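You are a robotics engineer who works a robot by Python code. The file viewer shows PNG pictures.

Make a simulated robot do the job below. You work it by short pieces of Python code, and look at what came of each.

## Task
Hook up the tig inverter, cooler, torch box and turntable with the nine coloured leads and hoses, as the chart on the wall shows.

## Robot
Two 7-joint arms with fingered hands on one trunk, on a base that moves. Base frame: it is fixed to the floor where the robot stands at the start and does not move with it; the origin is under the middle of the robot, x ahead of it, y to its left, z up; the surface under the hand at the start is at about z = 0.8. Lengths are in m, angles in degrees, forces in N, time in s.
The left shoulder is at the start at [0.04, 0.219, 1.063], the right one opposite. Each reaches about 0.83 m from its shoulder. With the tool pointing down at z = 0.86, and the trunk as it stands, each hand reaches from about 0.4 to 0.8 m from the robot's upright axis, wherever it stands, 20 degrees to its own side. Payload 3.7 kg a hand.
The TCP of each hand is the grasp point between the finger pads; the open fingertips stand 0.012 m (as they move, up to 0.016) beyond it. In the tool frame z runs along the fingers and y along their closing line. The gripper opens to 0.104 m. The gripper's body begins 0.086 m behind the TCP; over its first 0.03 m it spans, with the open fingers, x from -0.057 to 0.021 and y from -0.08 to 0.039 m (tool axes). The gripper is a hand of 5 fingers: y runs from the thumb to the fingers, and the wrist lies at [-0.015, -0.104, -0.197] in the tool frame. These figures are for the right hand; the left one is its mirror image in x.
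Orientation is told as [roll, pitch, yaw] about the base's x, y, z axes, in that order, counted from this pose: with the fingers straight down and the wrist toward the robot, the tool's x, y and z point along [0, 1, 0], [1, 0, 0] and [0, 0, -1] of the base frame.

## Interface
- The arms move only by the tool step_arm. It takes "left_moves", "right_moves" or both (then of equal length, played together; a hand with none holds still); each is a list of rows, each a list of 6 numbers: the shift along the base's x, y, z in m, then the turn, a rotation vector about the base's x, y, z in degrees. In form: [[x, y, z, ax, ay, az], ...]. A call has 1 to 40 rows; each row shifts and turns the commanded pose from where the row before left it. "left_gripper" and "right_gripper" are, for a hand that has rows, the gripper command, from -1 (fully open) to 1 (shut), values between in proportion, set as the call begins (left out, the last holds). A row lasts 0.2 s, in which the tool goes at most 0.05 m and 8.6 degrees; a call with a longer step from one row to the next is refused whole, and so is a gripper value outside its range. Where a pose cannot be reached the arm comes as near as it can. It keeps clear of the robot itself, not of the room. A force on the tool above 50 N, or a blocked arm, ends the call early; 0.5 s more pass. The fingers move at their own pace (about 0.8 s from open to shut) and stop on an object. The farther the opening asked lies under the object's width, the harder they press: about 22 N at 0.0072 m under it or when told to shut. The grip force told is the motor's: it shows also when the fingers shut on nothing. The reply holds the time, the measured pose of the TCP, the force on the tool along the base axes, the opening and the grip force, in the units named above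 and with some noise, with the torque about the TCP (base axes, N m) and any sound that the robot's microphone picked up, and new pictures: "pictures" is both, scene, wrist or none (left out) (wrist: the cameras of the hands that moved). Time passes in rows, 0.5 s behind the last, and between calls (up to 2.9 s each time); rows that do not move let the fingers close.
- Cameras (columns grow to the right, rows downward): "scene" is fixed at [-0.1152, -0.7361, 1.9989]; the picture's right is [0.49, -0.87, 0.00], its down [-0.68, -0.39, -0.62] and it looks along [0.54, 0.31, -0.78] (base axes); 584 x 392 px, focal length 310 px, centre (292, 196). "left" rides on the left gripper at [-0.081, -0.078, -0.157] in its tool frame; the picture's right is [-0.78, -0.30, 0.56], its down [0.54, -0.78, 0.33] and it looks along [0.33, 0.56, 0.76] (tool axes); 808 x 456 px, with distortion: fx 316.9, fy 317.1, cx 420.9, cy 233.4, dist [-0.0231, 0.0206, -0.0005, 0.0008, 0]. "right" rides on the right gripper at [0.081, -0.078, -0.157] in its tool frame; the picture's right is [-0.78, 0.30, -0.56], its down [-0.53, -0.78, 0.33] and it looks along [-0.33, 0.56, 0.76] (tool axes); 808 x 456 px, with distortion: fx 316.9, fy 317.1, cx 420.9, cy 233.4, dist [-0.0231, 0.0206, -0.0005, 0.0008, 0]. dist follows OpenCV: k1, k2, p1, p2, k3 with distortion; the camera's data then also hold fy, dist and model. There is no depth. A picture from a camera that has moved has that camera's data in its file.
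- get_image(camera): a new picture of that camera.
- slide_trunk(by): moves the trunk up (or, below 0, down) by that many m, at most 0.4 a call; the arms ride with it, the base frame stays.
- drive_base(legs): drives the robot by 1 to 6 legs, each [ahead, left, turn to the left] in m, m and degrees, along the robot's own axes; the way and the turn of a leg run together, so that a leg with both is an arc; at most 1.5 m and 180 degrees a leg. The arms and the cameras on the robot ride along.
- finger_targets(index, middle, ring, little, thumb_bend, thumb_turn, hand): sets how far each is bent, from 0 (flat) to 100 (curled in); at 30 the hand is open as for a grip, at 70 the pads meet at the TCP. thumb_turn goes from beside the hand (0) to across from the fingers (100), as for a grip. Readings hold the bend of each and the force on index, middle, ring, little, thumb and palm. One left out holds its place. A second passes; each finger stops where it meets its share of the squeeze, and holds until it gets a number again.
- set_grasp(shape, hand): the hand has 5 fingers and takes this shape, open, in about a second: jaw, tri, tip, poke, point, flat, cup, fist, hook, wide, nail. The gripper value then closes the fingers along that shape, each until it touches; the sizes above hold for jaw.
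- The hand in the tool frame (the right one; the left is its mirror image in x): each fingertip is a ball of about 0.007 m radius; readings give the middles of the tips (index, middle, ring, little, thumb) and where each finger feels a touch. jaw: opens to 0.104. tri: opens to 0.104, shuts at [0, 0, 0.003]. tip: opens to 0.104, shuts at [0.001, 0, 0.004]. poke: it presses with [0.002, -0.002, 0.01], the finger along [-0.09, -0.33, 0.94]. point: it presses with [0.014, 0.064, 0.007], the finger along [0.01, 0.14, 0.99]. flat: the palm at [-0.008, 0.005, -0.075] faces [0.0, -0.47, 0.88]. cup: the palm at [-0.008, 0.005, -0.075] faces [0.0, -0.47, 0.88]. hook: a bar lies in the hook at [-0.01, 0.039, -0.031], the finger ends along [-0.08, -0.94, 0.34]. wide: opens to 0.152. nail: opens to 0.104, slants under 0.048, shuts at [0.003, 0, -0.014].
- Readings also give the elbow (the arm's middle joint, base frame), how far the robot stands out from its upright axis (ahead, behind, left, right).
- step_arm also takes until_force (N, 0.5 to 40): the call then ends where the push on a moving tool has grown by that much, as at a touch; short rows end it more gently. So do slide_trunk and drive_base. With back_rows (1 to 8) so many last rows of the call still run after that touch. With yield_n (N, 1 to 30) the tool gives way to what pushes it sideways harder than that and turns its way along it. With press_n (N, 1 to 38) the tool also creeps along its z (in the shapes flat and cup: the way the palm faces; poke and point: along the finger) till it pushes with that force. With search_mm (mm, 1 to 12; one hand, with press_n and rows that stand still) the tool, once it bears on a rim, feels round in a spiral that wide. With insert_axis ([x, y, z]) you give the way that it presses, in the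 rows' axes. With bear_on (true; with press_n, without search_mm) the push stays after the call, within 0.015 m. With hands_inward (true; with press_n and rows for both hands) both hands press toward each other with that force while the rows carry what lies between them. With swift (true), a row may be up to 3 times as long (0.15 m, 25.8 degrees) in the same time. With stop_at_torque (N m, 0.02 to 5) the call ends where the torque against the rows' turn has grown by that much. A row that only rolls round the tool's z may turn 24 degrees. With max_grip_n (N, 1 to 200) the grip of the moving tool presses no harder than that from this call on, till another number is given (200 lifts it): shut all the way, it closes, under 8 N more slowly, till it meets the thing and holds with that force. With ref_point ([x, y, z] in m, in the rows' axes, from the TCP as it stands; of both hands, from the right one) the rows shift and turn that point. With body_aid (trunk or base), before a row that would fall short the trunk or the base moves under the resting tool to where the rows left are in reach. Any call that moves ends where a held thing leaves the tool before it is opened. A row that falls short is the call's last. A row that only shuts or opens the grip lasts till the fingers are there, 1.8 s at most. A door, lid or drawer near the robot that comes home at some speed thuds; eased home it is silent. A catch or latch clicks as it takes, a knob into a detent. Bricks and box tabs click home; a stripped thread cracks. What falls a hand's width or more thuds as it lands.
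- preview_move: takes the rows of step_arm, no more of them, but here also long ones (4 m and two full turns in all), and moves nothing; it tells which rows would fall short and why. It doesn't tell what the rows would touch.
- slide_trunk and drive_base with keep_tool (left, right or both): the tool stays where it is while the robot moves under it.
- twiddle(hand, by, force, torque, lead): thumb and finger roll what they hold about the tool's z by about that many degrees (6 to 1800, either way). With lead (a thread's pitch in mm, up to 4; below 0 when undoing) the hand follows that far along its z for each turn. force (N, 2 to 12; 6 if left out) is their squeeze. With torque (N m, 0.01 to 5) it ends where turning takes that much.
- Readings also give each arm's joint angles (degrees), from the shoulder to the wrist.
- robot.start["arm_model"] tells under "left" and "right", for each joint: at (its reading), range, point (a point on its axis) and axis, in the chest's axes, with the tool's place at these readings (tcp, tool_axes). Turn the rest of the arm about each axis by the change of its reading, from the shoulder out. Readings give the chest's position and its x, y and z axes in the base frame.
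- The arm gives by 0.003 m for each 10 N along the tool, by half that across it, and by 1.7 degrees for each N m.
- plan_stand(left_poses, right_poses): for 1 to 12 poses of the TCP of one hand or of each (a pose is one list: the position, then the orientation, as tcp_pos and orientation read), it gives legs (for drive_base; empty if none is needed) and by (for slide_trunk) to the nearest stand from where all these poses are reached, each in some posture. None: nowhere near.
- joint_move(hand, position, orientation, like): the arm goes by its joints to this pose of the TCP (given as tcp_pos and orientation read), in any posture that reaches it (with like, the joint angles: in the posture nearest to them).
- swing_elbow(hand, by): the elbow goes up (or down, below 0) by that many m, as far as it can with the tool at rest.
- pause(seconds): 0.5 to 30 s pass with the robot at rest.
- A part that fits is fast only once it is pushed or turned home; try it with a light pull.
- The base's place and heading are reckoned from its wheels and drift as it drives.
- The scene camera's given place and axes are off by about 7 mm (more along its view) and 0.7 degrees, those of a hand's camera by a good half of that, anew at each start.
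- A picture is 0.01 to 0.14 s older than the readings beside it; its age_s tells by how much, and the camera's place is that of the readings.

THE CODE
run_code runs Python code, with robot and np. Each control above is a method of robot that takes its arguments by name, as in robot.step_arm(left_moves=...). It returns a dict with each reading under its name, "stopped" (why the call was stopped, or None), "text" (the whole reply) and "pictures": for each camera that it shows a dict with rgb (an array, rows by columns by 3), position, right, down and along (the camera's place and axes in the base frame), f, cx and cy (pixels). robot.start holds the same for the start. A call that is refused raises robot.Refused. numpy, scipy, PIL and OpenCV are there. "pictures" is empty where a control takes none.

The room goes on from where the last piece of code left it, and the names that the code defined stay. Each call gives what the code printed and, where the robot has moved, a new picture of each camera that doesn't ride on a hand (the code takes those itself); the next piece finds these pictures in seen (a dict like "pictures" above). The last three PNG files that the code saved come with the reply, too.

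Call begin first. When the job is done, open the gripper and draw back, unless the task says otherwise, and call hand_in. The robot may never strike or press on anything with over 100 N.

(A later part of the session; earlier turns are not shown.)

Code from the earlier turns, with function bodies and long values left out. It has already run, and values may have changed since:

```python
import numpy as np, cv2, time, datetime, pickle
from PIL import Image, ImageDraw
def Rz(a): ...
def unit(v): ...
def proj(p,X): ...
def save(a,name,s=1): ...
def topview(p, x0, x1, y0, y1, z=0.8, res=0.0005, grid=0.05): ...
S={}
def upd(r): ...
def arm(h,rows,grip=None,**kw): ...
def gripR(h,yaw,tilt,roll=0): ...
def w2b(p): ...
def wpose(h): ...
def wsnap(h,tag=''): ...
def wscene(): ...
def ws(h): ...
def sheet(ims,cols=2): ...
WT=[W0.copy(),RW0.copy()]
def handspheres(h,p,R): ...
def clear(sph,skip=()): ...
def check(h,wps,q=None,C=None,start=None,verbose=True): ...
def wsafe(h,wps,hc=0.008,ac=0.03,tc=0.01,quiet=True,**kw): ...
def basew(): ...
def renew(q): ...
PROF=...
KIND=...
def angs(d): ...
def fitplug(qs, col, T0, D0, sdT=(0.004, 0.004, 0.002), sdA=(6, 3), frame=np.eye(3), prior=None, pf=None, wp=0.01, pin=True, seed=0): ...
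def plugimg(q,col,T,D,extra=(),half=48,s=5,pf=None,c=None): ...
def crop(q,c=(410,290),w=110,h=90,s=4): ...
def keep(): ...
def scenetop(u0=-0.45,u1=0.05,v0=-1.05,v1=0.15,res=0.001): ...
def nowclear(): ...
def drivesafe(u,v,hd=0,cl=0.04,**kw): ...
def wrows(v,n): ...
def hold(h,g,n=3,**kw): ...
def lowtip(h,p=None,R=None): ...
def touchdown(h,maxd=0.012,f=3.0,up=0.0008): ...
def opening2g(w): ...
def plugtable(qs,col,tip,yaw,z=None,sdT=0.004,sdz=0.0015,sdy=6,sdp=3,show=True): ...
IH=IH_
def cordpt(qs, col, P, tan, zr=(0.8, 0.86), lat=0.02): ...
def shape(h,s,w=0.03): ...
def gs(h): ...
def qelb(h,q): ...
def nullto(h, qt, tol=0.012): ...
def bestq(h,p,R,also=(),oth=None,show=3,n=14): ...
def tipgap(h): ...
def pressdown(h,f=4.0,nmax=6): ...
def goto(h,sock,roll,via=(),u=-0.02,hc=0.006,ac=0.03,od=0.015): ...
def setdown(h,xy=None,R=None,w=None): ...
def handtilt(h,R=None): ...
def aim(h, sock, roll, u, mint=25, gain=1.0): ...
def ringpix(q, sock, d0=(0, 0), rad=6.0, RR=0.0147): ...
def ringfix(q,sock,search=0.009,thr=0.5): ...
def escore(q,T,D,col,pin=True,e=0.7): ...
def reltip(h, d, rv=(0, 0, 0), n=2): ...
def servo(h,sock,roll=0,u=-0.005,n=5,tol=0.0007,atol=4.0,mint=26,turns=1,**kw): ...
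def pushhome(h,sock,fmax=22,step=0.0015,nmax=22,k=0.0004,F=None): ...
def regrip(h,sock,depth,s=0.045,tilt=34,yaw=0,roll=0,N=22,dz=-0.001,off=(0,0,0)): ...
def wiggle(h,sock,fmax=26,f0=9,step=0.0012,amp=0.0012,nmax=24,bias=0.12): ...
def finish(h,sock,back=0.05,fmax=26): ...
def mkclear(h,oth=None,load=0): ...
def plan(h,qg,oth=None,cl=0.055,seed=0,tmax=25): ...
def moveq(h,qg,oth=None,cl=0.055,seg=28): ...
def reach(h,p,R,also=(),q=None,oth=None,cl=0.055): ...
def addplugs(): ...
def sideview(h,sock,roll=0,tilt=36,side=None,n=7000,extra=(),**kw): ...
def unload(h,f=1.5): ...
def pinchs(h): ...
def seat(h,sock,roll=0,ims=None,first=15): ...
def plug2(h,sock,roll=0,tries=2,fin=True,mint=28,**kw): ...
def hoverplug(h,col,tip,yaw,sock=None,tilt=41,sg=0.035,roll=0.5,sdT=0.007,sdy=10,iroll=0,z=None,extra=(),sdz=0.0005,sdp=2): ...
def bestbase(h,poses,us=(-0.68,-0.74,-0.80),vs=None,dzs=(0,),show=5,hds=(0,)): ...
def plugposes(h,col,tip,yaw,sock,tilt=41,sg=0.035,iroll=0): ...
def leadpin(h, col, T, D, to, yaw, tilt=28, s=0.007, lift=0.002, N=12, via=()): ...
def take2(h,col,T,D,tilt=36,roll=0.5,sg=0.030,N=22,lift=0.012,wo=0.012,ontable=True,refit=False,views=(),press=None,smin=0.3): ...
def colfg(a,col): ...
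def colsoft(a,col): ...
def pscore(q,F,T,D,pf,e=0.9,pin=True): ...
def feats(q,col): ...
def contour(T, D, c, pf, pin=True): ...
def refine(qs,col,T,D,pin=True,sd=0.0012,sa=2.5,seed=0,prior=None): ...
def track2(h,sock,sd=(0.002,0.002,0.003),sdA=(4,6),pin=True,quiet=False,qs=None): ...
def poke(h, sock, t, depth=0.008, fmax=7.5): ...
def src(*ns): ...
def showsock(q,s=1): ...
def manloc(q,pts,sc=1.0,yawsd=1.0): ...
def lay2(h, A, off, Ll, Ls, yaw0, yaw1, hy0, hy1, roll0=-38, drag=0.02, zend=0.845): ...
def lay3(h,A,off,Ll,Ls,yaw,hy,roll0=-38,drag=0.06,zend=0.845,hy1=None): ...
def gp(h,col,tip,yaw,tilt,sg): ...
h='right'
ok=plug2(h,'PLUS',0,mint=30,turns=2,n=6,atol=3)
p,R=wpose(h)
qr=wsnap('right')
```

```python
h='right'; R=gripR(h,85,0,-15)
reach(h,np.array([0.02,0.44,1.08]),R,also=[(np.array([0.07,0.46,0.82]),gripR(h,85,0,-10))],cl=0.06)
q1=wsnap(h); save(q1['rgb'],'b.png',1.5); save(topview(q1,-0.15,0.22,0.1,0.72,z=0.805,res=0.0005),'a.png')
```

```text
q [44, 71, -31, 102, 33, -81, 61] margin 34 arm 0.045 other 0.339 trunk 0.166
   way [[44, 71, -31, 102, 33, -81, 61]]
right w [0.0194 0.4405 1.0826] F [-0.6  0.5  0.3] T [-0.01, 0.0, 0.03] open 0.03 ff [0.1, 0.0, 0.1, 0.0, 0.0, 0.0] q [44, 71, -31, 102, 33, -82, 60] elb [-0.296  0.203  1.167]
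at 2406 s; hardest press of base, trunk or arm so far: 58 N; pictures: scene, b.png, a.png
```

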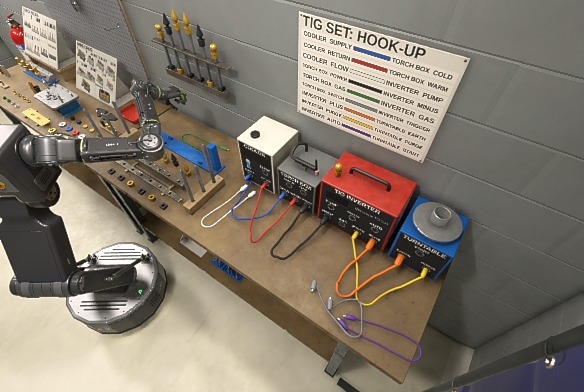

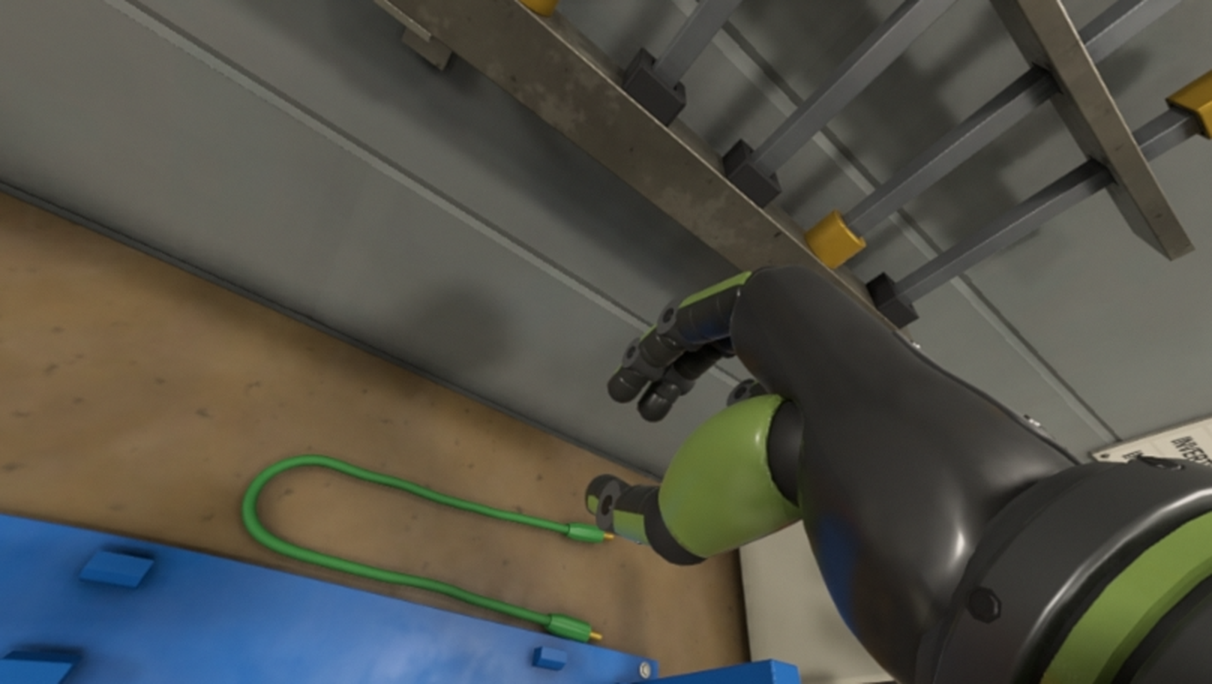

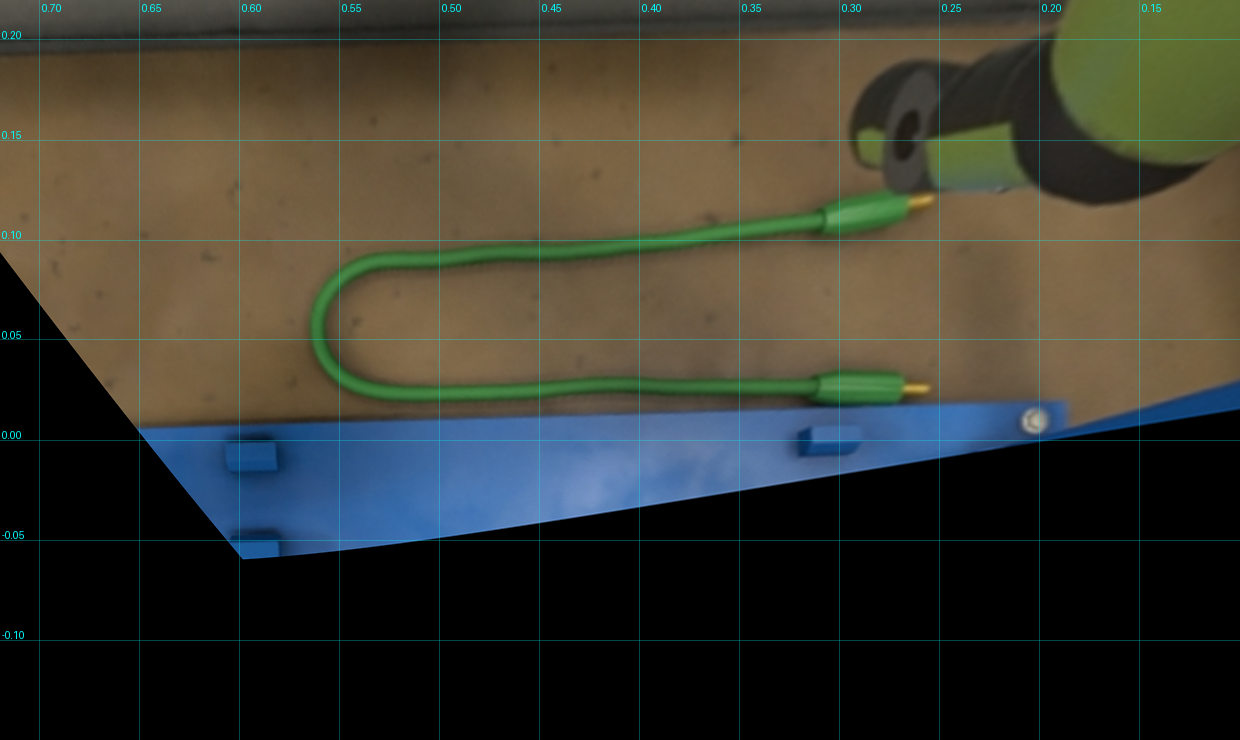

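```python
def shiftW(c,d,yaw):
    c=np.r_[c,0]; o=w2b(Rz(yaw)@(-c)+c+np.r_[d,0]); WT[1]=WT[1]@Rz(yaw); WT[0]=o
WT_right=(WT[0].copy(),WT[1].copy())
shiftW((0.012,0.14),(0.007,0.046),1.6); q1=renew(q1); print(basew()); ws(h); print(nowclear())
save(topview(q1,-0.1,0.22,0.1,0.72,z=0.804,res=0.0005),'a.png')
for hy,P in[(135,(0.084,0.505)),(155,(0.073,0.513)),(170,(0.065,0.516))]:
  for tl,ro in[(0,0),(0,-12),(-12,0),(-12,-12),(12,-12)]:
    R=gripR(h,hy,tl,ro); G=np.r_[P,0.819]
    c=check(h,[(G+[0,0,0.15],R),(G,R)],verbose=False); print(hy,tl,ro,'err %.3f m %d'%(c['err'],c['margin']),c['hand'],c['arm'],np.round(c['q']).astype(int).tolist())
```

```text
(np.float64(-0.7080850085807386), np.float64(0.5097804136634316), np.float64(35.71747936777768))
right w [0.021  0.3927 1.0803] F [-0.1 -0.  -0.9] T [0.02, 0.04, -0.02] open 0.03 ff [0.1, 0.0, 0.0, 0.1, 0.1, 0.1] q [44, 71, -31, 102, 33, -82, 61] elb [-0.3    0.166  1.163]
{'left': ((0.258, 'fore', 'rodsL'), (0.224, 'cam', 'rodsL')), 'right': ((0.065, 'upper', 'rod3'), (0.102, 'knuck', 'shelf'))}
135 0 0 err 0.000 m 6 (0.039, 'palm', 'shelf') (0.064, 'upper', 'rod3') [63, 29, -34, 9, 75, -45, -51]
135 0 -12 err 0.000 m 32 (0.043, 'thumb', 'table') (0.054, 'fore', 'parts') [46, 39, -33, 35, 86, -35, -47]
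135 -12 0 err 0.000 m 36 (0.047, 'cam', 'parts') (0.064, 'upper', 'rod3') [51, 37, -43, 39, 58, -40, -22]
135 -12 -12 err 0.000 m 38 (0.022, 'cam', 'parts') (0.045, 'fore', 'parts') [44, 44, -46, 49, 61, -25, -16]
135 12 -12 err 0.023 m 10 (0.042, 'thumb', 'table') (0.056, 'fore', 'parts') [50, 36, -26, 23, 95, -48, -59]
155 0 0 err 0.030 m 5 (0.041, 'neck', 'shelf') (0.063, 'upper', 'rod3') [57, 34, -37, 23, 84, -56, -64]
155 0 -12 err 0.022 m 10 (0.043, 'thumb', 'table') (0.06, 'upper', 'rod3') [52, 36, -29, 23, 96, -53, -77]
155 -12 0 err 0.000 m 29 (0.044, 'cam', 'parts') (0.063, 'upper', 'rod3') [53, 36, -40, 31, 78, -45, -60]
155 -12 -12 err 0.000 m 35 (0.022, 'cam', 'parts') (0.051, 'fore', 'parts') [45, 40, -35, 38, 94, -38, -71]
155 12 -12 err 0.058 m 1 (0.024, 'wrist', 'shelf') (0.05, 'fore', 'shelf') [61, 31, -20, 4, 90, -67, -83]
170 0 0 err 0.048 m 7 (0.026, 'wrist', 'shelf') (0.05, 'fore', 'shelf') [57, 34, -31, 23, 81, -67, -78]
170 0 -12 err 0.051 m 5 (0.033, 'wrist', 'shelf') (0.053, 'fore', 'shelf') [52, 35, -25, 23, 93, -66, -88]
170 -12 0 err 0.001 m 5 (0.045, 'cam', 'parts') (0.062, 'upper', 'rod3') [63, 29, -37, 8, 88, -54, -93]
170 -12 -12 err 0.001 m 5 (0.023, 'cam', 'parts') (0.059, 'upper', 'rod3') [59, 32, -31, 8, 102, -55, -105]
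170 12 -12 err 0.090 m 13 (-0.007, 'wrist', 'shelf') (0.051, 'fore', 'shelf') [53, 35, -16, 23, 85, -79, -81]
at 2406 s; hardest press of base, trunk or arm so far: 58 N; pictures: a.png
```

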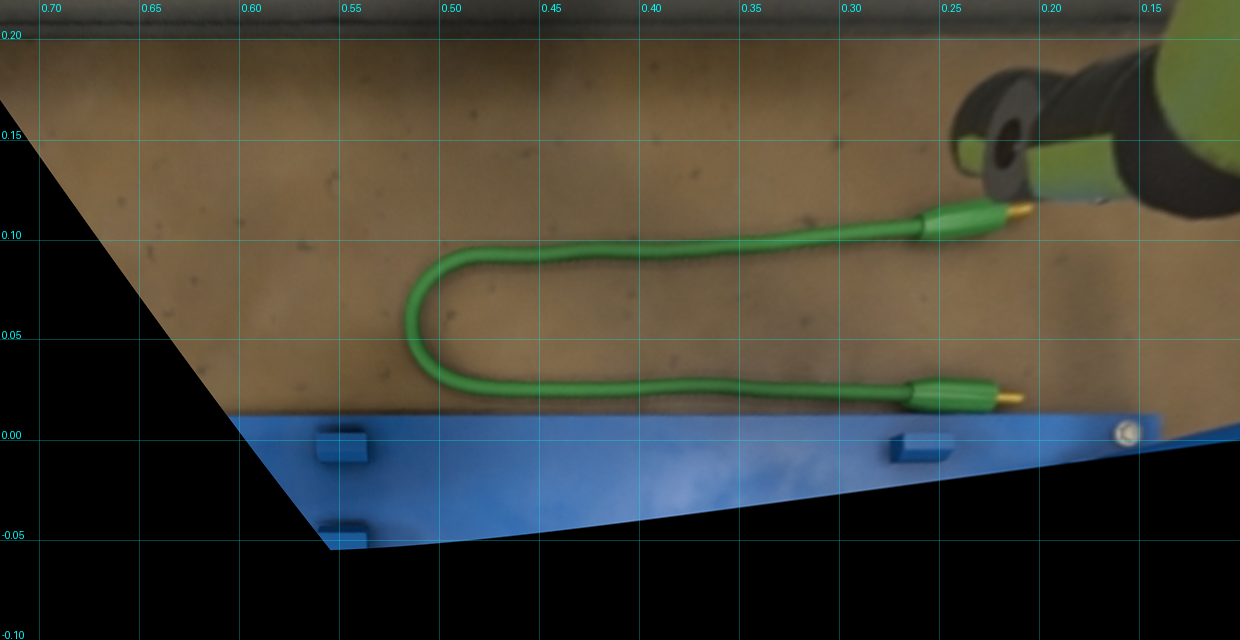

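```python
R=gripR(h,132,-7,-3); G=np.array([0.085,0.501,0.819])
w=[(np.array([0.03,0.45,1.02]),gripR(h,110,-5,-10)),(G+[-0.01,0,0.11],R),(G+[0,0,0.05],R)]
c=check(h,w+[(G,R)]); wsafe(h,w,step=0.02,grip=opening2g(0.024)); q2=wsnap(h); ws(h)
X=cordpt([q1,q2],'green',G[:2],132,zr=(0.800,0.812))
X2=cordpt([q2],'green',G[:2],132,zr=(0.8035,0.8045))
save(q2['rgb'],'b.png'); save(topview(q2,0,0.16,0.42,0.58,z=0.804,res=0.0002,grid=0.02),'a.png')
```

```text
check right hand (0.048, 'thumb', 'table') arm (0.061, 'upper', 'rod3') tip (0.008, 'tcp', 'table') ikerr 0.000 margin 36 q2max 70 [50, 39, -42, 38, 64, -38, -23]
right w [0.0841 0.4994 0.8679] F [ 0.1 -0.3  0.1] T [-0.02, 0.02, -0.01] open 0.024 ff [0.1, 0.0, 0.1, 0.0, 0.0, 0.0] q [50, 44, -40, 49, 60, -46, -15] elb [-0.267  0.296  1.092]
green cord [0.0843 0.5004 0.8054] sd z 0.0035 score 0.75
green cord [0.0845 0.5006 0.804 ] sd z 0.0004 score 0.84
at 2410 s; hardest press of base, trunk or arm so far: 58 N; pictures: scene, b.png, a.png
```

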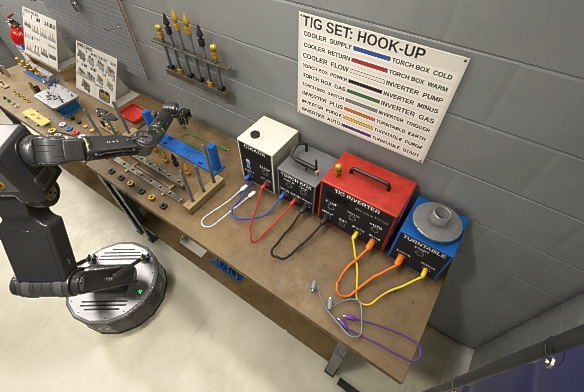

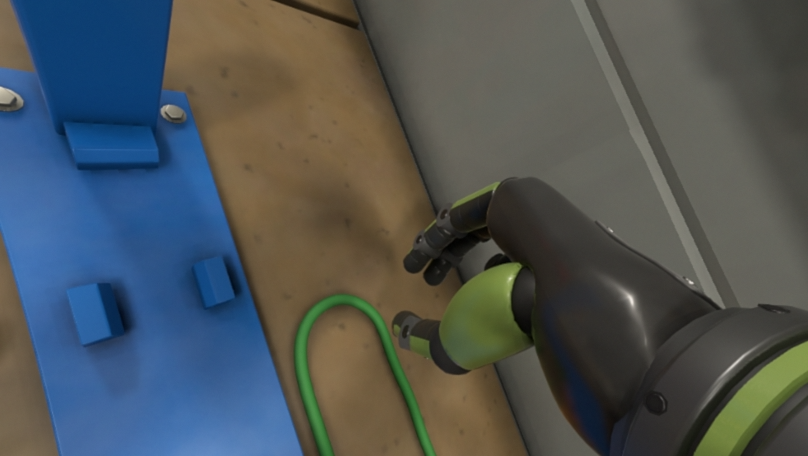

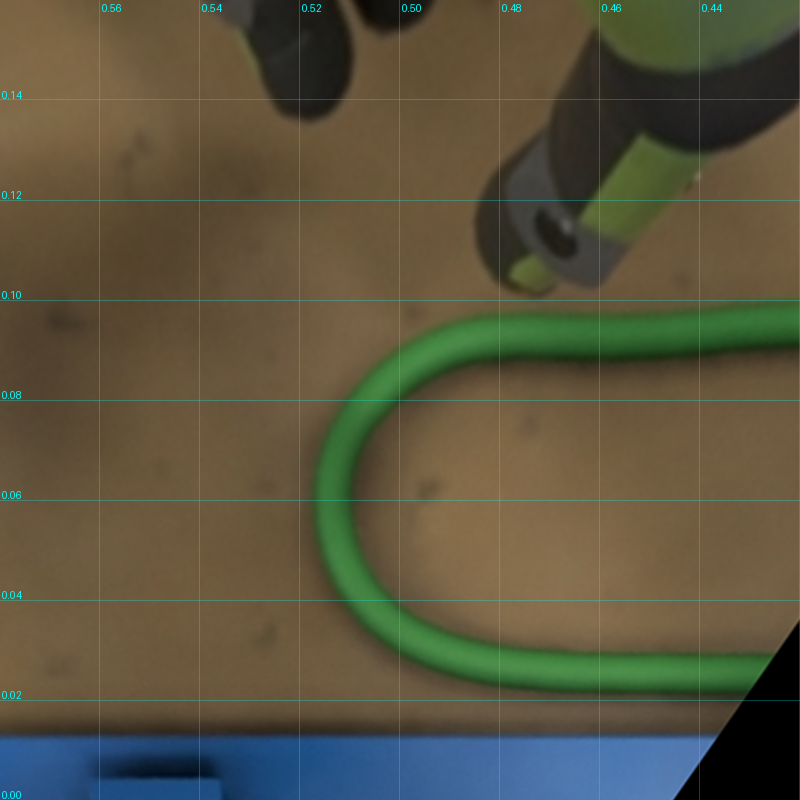

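```python
src('pinchpress','touchdown')
G=np.array([0.0845,0.5006,0.819]); wsafe(h,[(G,R)],step=0.01,tc=-1); touchdown(h,0.012,f=2.5,up=0.0); qa=wsnap(h)
hold(h,1,4,max_grip_n=14); gs(h); ws(h); qb=wsnap(h)
arm(h,wrows([0,0,0.005],4)+[[0]*6]); gs(h); qc=wsnap(h)
save(sheet([crop(x,(410,290),90,80,3) for x in(qa,qb,qc)],3),'a.png')
```

```text
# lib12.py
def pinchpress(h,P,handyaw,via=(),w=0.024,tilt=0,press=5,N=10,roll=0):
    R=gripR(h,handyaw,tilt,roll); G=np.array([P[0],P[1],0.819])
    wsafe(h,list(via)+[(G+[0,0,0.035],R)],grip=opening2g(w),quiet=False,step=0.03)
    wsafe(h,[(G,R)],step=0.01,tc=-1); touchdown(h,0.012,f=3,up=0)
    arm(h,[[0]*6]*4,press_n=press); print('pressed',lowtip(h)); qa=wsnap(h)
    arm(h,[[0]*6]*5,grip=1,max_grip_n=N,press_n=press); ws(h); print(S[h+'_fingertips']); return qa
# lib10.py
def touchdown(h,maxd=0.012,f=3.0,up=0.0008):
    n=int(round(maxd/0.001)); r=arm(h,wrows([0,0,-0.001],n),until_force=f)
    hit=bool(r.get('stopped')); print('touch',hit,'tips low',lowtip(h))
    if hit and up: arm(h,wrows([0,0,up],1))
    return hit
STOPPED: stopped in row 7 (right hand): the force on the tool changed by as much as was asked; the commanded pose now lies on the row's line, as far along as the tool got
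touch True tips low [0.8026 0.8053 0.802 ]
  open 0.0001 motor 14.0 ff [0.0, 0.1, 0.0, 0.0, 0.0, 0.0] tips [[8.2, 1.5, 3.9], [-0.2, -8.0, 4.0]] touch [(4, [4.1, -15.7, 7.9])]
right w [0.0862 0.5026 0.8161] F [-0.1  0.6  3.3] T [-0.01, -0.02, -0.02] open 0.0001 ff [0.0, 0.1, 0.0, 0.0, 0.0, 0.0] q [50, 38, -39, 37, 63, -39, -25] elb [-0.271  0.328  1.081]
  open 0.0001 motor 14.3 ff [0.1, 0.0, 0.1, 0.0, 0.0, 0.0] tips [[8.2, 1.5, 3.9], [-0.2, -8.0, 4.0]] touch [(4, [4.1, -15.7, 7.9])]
at 2419 s; hardest press of base, trunk or arm so far: 58 N; pictures: scene, a.png
```

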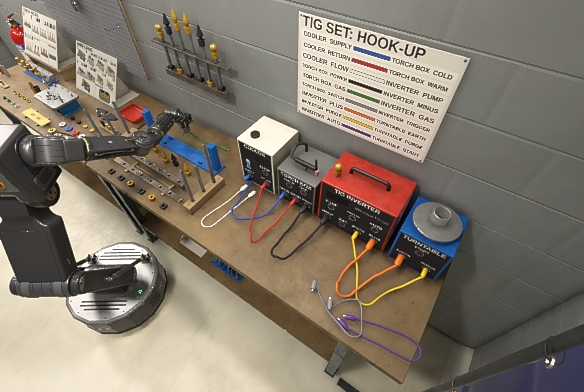

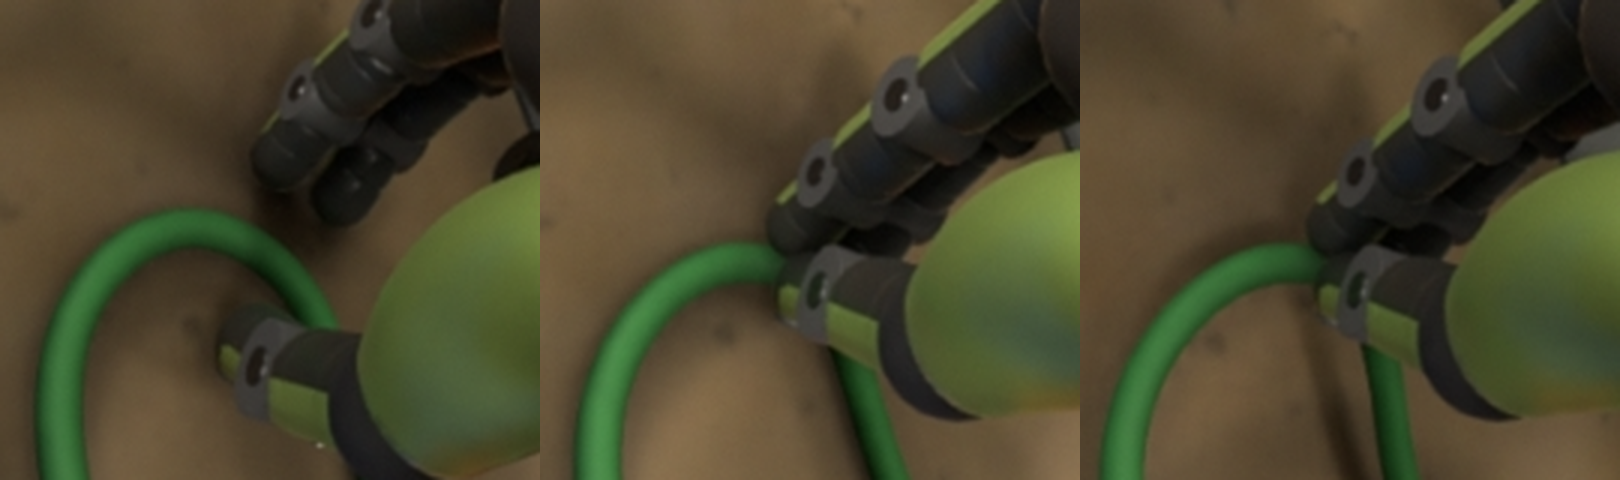

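```python
w=[(np.array([0.075,0.485,0.90]),gripR(h,125,-5,-8)),(np.array([0.06,0.46,1.0]),gripR(h,110,0,-18))]
wsafe(h,w,step=0.015,quiet=False); qa=wsnap(h); ws(h)
save(qa['rgb'],'a.png')
```

```text
check right hand (0.066, 'knuck', 'shelf') arm (0.053, 'upper', 'rod3') tip (0.04, 'tcp', 'table') ikerr 0.000 margin 46 q2max 61 [36, 62, -28, 87, 39, -51, 34]
right w [0.061  0.4599 1.0009] F [ 0.  -0.5  0.2] T [-0.01, 0.0, -0.03] open 0.0001 ff [0.0, 0.0, 0.0, 0.0, 0.0, 0.0] q [35, 61, -26, 88, 38, -52, 34] elb [-0.303  0.195  1.111]
at 2422 s; hardest press of base, trunk or arm so far: 58 N; pictures: scene, a.png
```

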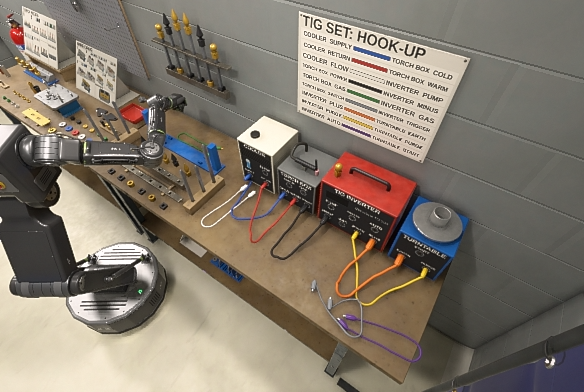

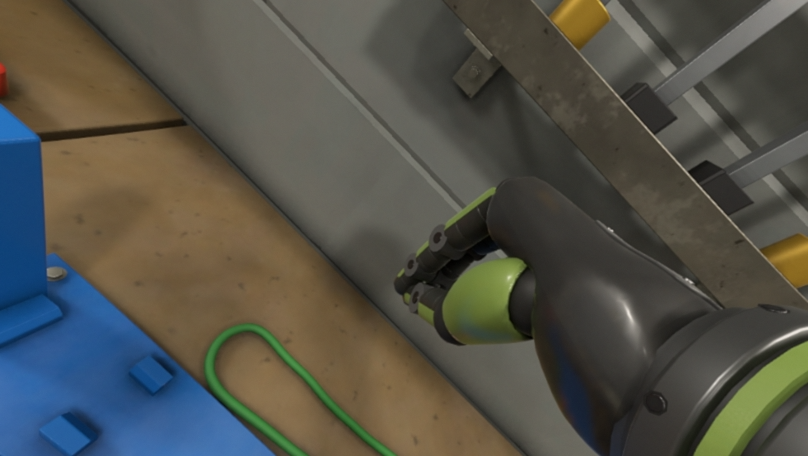

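```python
src('take2','pressdown')
save(topview(qa,-0.1,0.22,0.1,0.72,z=0.804,res=0.0008),'a.png')
shape(h,'tip',0.028)
G=np.array([0.11,0.24,0.812])
for tl,ro in[(0,0),(-12,0),(0,-8),(-12,-8),(12,0),(25,0)]:
    R=gripR(h,97,tl,ro); print(tl,ro,clear(handspheres(h,G,R)),clear(handspheres(h,G+[0,0,0.1],R)))
    try: bestq(h,G+[0,0,0.08],R,also=[(G,R)],show=2)
    except RuntimeError as e: print(e)
```

```text
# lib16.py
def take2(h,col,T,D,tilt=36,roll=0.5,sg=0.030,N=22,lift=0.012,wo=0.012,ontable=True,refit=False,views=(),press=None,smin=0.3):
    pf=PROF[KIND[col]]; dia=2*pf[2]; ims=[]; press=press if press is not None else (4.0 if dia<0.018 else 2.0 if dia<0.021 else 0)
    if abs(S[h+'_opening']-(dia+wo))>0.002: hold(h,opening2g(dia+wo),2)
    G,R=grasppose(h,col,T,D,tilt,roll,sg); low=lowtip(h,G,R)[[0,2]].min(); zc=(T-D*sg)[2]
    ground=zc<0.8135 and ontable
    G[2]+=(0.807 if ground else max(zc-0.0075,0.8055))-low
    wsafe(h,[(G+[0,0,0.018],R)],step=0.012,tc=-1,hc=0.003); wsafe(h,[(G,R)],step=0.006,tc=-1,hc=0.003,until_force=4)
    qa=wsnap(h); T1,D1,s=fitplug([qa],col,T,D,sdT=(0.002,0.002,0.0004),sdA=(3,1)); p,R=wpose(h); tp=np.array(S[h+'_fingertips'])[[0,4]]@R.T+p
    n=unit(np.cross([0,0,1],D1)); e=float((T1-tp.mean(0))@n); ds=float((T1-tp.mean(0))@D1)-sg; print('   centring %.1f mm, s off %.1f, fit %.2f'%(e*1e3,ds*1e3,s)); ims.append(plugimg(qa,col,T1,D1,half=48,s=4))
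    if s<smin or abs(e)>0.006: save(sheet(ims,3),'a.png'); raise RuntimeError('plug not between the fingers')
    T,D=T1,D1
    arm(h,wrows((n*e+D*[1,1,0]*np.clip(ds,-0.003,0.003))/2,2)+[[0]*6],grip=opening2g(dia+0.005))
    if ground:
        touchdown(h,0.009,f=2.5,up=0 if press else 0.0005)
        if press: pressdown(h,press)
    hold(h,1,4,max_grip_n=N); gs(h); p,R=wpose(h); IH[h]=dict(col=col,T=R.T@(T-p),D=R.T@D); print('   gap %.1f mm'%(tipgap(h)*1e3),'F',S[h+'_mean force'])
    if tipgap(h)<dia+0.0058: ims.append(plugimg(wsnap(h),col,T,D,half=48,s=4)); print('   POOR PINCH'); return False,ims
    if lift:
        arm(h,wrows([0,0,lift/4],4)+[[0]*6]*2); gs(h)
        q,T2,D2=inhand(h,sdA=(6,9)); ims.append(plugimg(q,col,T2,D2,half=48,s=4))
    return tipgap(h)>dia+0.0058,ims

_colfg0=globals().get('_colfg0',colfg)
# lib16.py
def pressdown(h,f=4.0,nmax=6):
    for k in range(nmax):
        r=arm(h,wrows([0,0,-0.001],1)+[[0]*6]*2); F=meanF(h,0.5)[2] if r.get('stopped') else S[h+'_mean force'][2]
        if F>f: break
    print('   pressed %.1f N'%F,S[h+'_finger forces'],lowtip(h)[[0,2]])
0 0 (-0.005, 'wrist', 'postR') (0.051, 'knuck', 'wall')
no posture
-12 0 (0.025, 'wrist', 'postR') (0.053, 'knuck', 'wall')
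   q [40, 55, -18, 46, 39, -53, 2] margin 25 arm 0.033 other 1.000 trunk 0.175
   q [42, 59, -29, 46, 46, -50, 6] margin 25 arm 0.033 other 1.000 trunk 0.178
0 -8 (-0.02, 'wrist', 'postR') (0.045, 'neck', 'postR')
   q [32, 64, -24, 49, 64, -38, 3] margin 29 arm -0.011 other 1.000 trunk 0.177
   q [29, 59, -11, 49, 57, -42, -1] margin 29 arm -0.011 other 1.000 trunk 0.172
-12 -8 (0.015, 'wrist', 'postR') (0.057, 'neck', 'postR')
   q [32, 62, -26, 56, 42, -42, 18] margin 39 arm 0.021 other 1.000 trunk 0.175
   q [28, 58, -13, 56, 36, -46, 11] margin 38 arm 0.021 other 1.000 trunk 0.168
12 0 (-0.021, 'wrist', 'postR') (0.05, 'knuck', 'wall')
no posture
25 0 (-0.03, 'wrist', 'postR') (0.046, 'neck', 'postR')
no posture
at 2425 s; hardest press of base, trunk or arm so far: 58 N; pictures: scene, a.png
```

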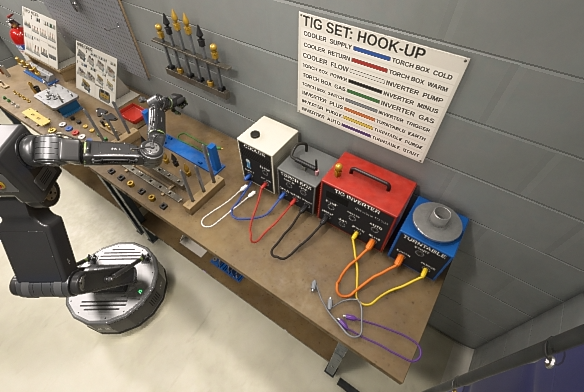

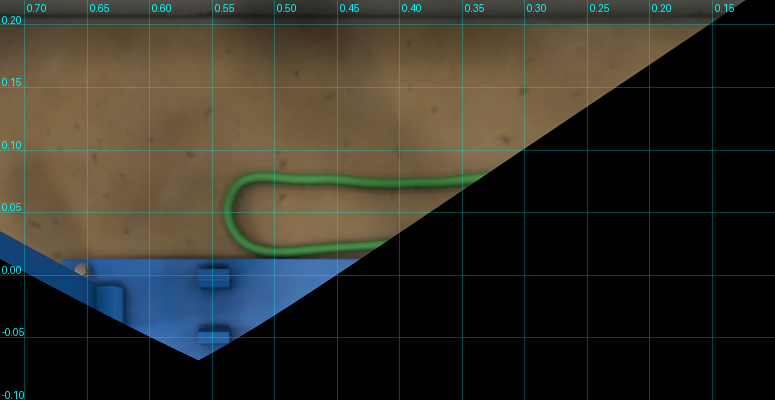

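```python
G=np.array([0.10,0.26,0.812]); R=gripR(h,97,-26,0)
print(clear(handspheres(h,G,R)))
qq=bestq(h,G+[0,0.01,0.08],R,also=[(G,R)],show=3)
w=[(np.array([0.07,0.36,0.97]),gripR(h,100,-15,-8)),(G+[0,0.01,0.08],R)]
c=check(h,w+[(G,R)])
```

```text
(0.038, 'thumb', 'table')
   q [54, 62, -62, 56, 37, -54, 29] margin 39 arm 0.063 other 1.000 trunk 0.183
   q [45, 58, -44, 56, 30, -57, 24] margin 39 arm 0.060 other 1.000 trunk 0.177
   q [49, 60, -53, 56, 34, -55, 27] margin 39 arm 0.061 other 1.000 trunk 0.181
check right hand (0.038, 'thumb', 'table') arm (0.052, 'upper', 'rod3') tip (0.001, 'tcp', 'table') ikerr 0.000 margin 39 q2max 62 [41, 49, -37, 41, 23, -45, 21]
at 2425 s; hardest press of base, trunk or arm so far: 58 N; pictures: none, as the robot has not moved
```

```python
wsafe(h,w,step=0.02); ws(h); q1=wsnap(h)
save(topview(q1,-0.05,0.2,0.1,0.45,z=0.807,res=0.0004),'a.png'); save(q1['rgb'],'b.png')
```

```text
right w [0.0988 0.2695 0.8917] F [0.9 0.4 0. ] T [-0.01, 0.01, 0.01] open 0.0277 ff [0.0, 0.1, 0.0, 0.0, 0.0, 0.0] q [42, 57, -36, 57, 27, -59, 21] elb [-0.287  0.224  1.11 ]
at 2429 s; hardest press of base, trunk or arm so far: 58 N; pictures: scene, a.png, b.png
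```

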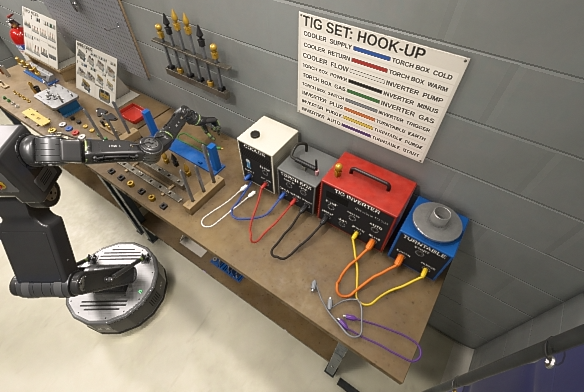

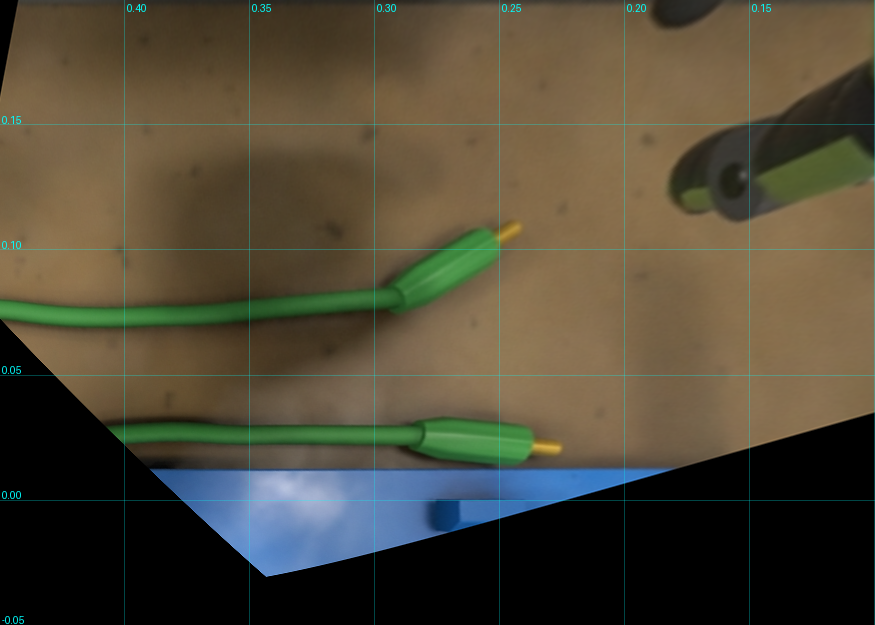

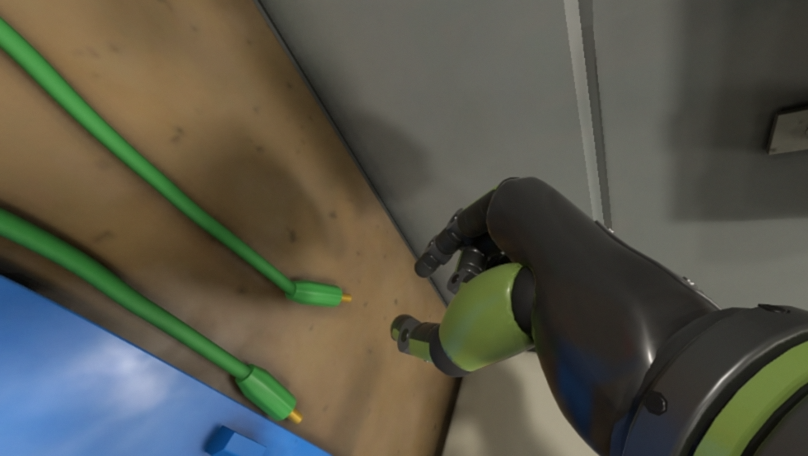

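```python
LIB='''
def take3(h,col,T,D,R,sg=0.033,N=22,lift=0.012,press=4.0,wo=0.012,smin=0.3):
    # pinch a plug that lies on the bench, in a given hand orientation
    pf=PROF[KIND[col]]; dia=2*pf[2]; ims=[]
    if abs(S[h+'_opening']-(dia+wo))>0.002: hold(h,opening2g(dia+wo),2)
    G=T-D*sg-R@[0,0,0.003]; G[2]+=0.808-lowtip(h,G,R)[[0,2]].min()
    wsafe(h,[(G+[0,0,0.03],R),(G+[0,0,0.018],R)],step=0.012,tc=-1,hc=0.003); wsafe(h,[(G,R)],step=0.006,tc=-1,hc=0.003,until_force=4)
    qa=wsnap(h); T1,D1,s=fitplug([qa],col,T,D,sdT=(0.002,0.002,0.0004),sdA=(3,1)); p,R=wpose(h); tp=np.array(S[h+'_fingertips'])[[0,4]]@R.T+p
    n=unit(np.cross([0,0,1],D1)); e=float((T1-tp.mean(0))@n); ds=float((T1-tp.mean(0))@D1)-sg; print('   centring %.1f mm, s off %.1f, fit %.2f'%(e*1e3,ds*1e3,s)); ims.append(plugimg(qa,col,T1,D1,half=60,s=4))
    if s<smin or abs(e)>0.006: save(sheet(ims,3),'a.png'); raise RuntimeError('plug not between the fingers')
    T,D=T1,D1; arm(h,wrows((n*e+D*[1,1,0]*np.clip(ds,-0.003,0.003))/2,2)+[[0]*6],grip=opening2g(dia+0.005))
    touchdown(h,0.011,f=2.5,up=0)
    if press: pressdown(h,press)
    hold(h,1,4,max_grip_n=N); gs(h); p,R=wpose(h); IH[h]=dict(col=col,T=R.T@(T-p),D=R.T@D); print('   gap %.1f mm'%(tipgap(h)*1e3),'F',S[h+'_mean force'])
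    if lift and tipgap(h)>dia+0.0058: arm(h,wrows([0,0,lift/4],4)+[[0]*6]*2); gs(h)
    ims.append(crop(wsnap(h),(410,295),60,60,4))
    return tipgap(h)>dia+0.0058,ims
'''
exec(LIB); open('/workdir/runs/start0/lib17.py','w').write(LIB)
R=gripR(h,120,-22,0); wsafe(h,[(np.array([0.09,0.275,0.86]),R)],step=0.012,quiet=False); q=wsnap(h)
T,D=plugtable([q1,q],'green',(0.109,0.241),-60,sdT=0.004,sdy=6,sdz=0.001,sdp=2); im0=plugimg(q,'green',T,D,half=60,s=4)
R=gripR(h,angs(D)[0]+180,-22,0); c=check(h,[(T-D*0.033+[0,0,0.004],R)])
ok,ims=take3(h,'green',T,D,R,sg=0.032); print(ok); save(sheet([im0]+ims,3),'a.png')
```

```text
check right hand (0.06, 'neck', 'postR') arm (0.048, 'upper', 'rod3') tip (0.049, 'tcp', 'table') ikerr 0.000 margin 55 q2max 61 [34, 62, -35, 57, 51, -40, -7]
green tip [0.1073 0.2457 0.809 ] yaw -60.3 pitch 2.6 score 0.94
check right hand (0.023, 'cam', 'parts') arm (0.045, 'fore', 'postR') tip (0.001, 'tcp', 'table') ikerr 0.000 margin 45 q2max 59 [34, 56, -35, 48, 51, -34, -11]
   centring 1.9 mm, s off -1.2, fit 0.93
STOPPED: stopped in row 11 (right hand): the force on the tool changed by as much as was asked; the commanded pose now lies on the row's line, as far along as the tool got
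touch True tips low [0.8013 0.8524 0.8017]
   pressed 4.2 N [2.9, 0.0, 0.0, 0.0, 2.0, 0.0] [0.8013 0.8035]
  open 0.0102 motor 22.2 ff [26.1, 0.1, 0.0, 0.0, 21.3, 0.0] tips [[0.5, 12.4, 3.6], [-1.1, -10.7, 2.2]] touch [(0, [0.3, -2.3, 1.3]), (4, [1.0, 4.7, 0.8])]
   gap 23.2 mm F [0.89, 0.53, 5.0]
  open 0.0094 motor 10.5 ff [8.9, 0.1, 0.1, 0.1, 9.0, 0.0] tips [[0.0, 13.3, 4.1], [-1.2, -11.7, 3.5]] touch [(0, [-0.1, -4.1, -0.3]), (4, [1.0, 4.6, -0.3])]
True
at 2443 s; hardest press of base, trunk or arm so far: 58 N; pictures: scene, a.png
```

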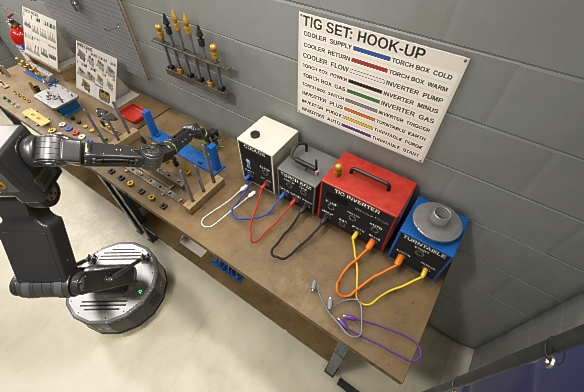

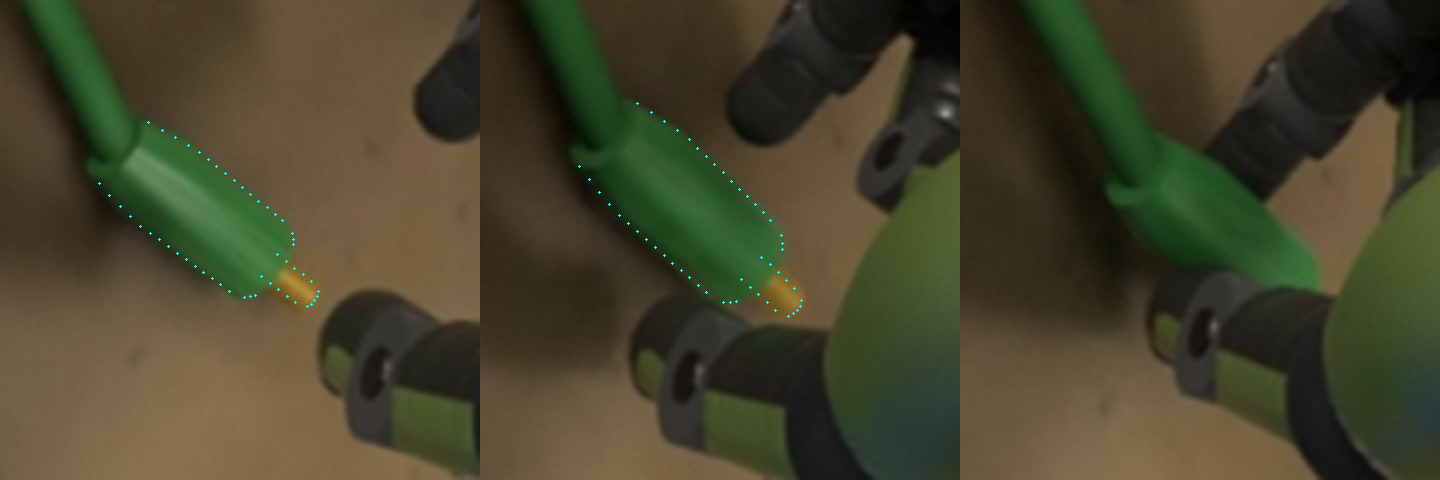

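```python
w1=[(np.array([0.085,0.30,0.90]),gripR(h,112,-20,-3)),(np.array([0.07,0.37,1.0]),gripR(h,100,-12,-14)),(np.array([0.055,0.41,1.12]),gripR(h,90,-5,-28)),(np.array([0.05,0.42,1.25]),gripR(h,85,0,-42))]
w2=[(np.array([0.045,0.42,1.40]),gripR(h,82,0,-58)),(np.array([0.04,0.42,1.56]),gripR(h,80,0,-75))]
c=check(h,w1+w2)
wsafe(h,w1,step=0.015,ang=5); gs(h); ws(h); qa=wsnap(h); save(qa['rgb'],'a.png')
```

```text
check right hand (0.045, 'cam', 'parts') arm (0.045, 'upper', 'rod3') tip (0.026, 'tcp', 'table') ikerr 0.000 margin 32 q2max 65 [92, 47, -32, 87, -10, -69, 33]
  open 0.0090 motor 21.9 ff [21.8, 0.1, 0.0, 0.0, 22.3, 0.0] tips [[1.4, 12.5, 4.1], [0.7, -12.4, 2.6]] touch [(0, [-1.1, -4.3, 0.3]), (4, [0.4, 4.1, -0.2])]
right w [0.0499 0.4192 1.2499] F [0.3 0.1 0. ] T [-0.03, 0.0, 0.0] open 0.009 ff [21.8, 0.1, 0.0, 0.0, 22.3, 0.0] q [54, 60, -22, 105, 10, -82, 49] elb [-0.273  0.216  1.151]
at 2451 s; hardest press of base, trunk or arm so far: 58 N; pictures: scene, a.png
```

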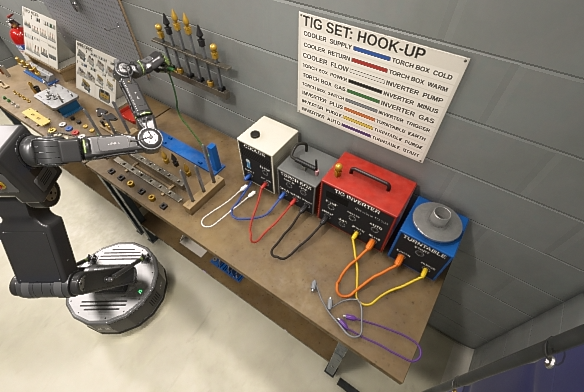

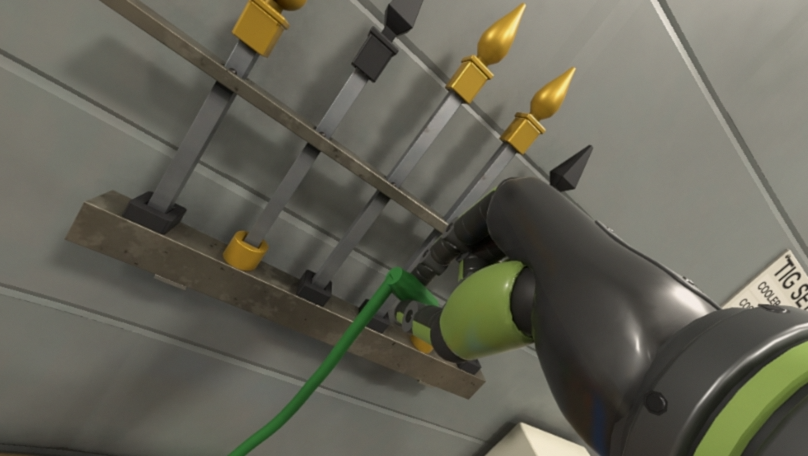

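```python
w2=w2+[(np.array([0.03,0.42,1.61]),gripR(h,80,0,-80))]
wsafe(h,w2,step=0.014,ang=5,quiet=False); upd(robot.pause(seconds=2)); gs(h); ws(h); qs=wscene()
p,R=wpose(h); im=Image.fromarray(crop(qs,(165,85),80,85,5)); d=ImageDraw.Draw(im)
for z in np.arange(0.8,1.65,0.1):
    uv=(proj(qs,np.array([p[0],p[1]+0.02,z]))-[85,0])*5; d.ellipse([uv[0]-3,uv[1]-3,uv[0]+3,uv[1]+3],outline=(255,0,255)); d.text((uv[0]+8,uv[1]-5),'%.1f'%z,fill=(255,0,255))
save(im,'a.png')
```

```text
check right hand (0.105, 'knuck', 'shelf') arm (0.094, 'upper', 'rod3') tip (0.088, 'tcp', 'shelf') ikerr 0.000 margin 31 q2max 60 [98, 44, -33, 82, -12, -64, 30]
  open 0.0090 motor 22.3 ff [20.4, 0.0, 0.0, 0.1, 21.1, 0.0] tips [[1.7, 11.0, 4.3], [-0.5, -13.3, 3.8]] touch [(0, [-1.1, -2.7, -0.4]), (4, [0.5, 5.3, -0.1])]
right w [0.0312 0.4202 1.609 ] F [-0.1 -0.7  0.1] T [0.02, 0.0, -0.01] open 0.009 ff [20.4, 0.0, 0.0, 0.1, 21.1, 0.0] q [98, 44, -32, 83, -12, -64, 30] elb [-0.237  0.315  1.283]
at 2459 s; hardest press of base, trunk or arm so far: 58 N; pictures: scene, a.png
```

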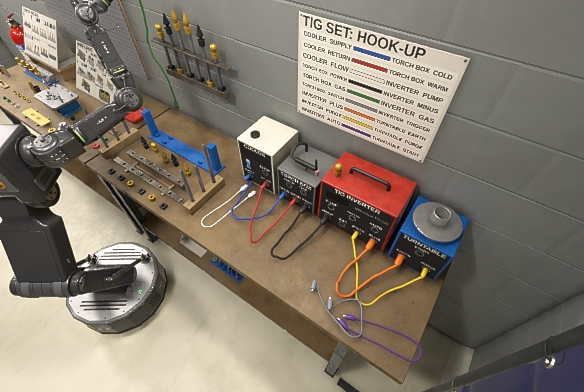

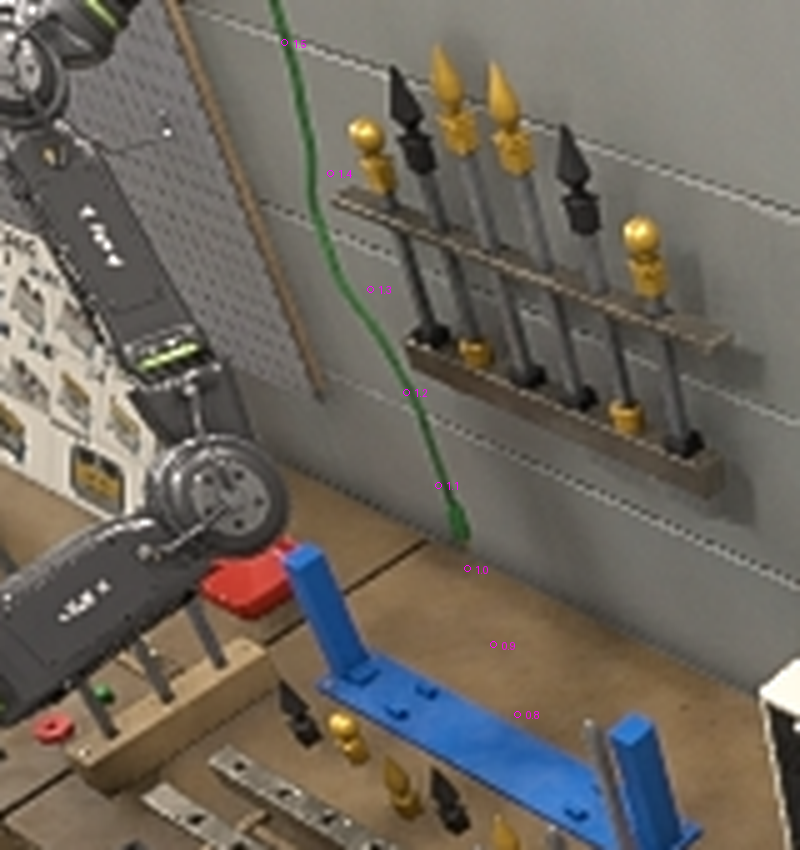

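```python
u,v,hd=basew(); drivesafe(-1.18,v,hd); gs(h)
drivesafe(-1.16,0.33,0); u,v,hd=basew()
w=[(np.array([u+0.62,v-0.30,1.55]),gripR(h,70,0,-72))]
wsafe(h,w,step=0.02,ang=5,quiet=False); gs(h)
drivesafe(-1.13,-0.36,0); gs(h); drivesafe(-0.88,-0.36,0); gs(h); ws(h)
```

```text
drive clearance (0.15, 'right tcp', 'shelf')
base [-1.182  0.515 36.417]
  open 0.0090 motor 21.7 ff [20.4, 0.1, 0.1, 0.0, 21.1, 0.0] tips [[1.7, 11.0, 4.3], [-0.5, -13.3, 3.8]] touch [(0, [-0.7, -2.1, -0.3]), (4, [0.1, 4.4, -0.8])]
drive clearance (0.444, 'right upper', 'parts')
base [-1.164  0.332 -1.083]
check right hand (0.55, 'thumb', 'rod3') arm (0.547, 'upper', 'rod3') tip (0.546, 'tcp', 'rod3') ikerr 0.000 margin 44 q2max 43 [93, 28, -34, 89, -1, -70, 35]
  open 0.0090 motor 22.1 ff [21.0, 0.0, 0.1, 0.1, 21.9, 0.1] tips [[1.5, 11.4, 4.4], [0.1, -11.9, 3.3]] touch [(0, [-0.3, -3.2, -1.0]), (4, [-0.8, 3.7, -0.6])]
drive clearance (0.267, 'right upper', 'screen')
base [-1.134 -0.373 -0.283]
  open 0.0090 motor 21.6 ff [21.0, 0.0, 0.1, 0.0, 21.8, 0.1] tips [[1.5, 11.4, 4.4], [0.1, -11.9, 3.3]] touch [(0, [-0.5, -3.2, -0.4]), (4, [-0.3, 4.2, -0.3])]
drive clearance (0.246, 'left upper', 'table')
base [-0.877 -0.357  0.117]
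  open 0.0090 motor 21.6 ff [21.0, 0.0, 0.1, 0.0, 21.7, 0.0] tips [[1.5, 11.4, 4.4], [0.1, -11.9, 3.3]] touch [(0, [-0.9, -2.3, 0.3]), (4, [0.4, 4.1, -0.6])]
right w [-0.2479 -0.6369  1.5513] F [ 0.4 -0.5 -1.6] T [-0.04, -0.02, -0.01] open 0.009 ff [21.0, 0.0, 0.1, 0.0, 21.7, 0.0] q [93, 28, -34, 89, -1, -70, 34] elb [-0.554 -0.717  1.265]
at 2477 s; hardest press of base, trunk or arm so far: 58 N; pictures: scene
```

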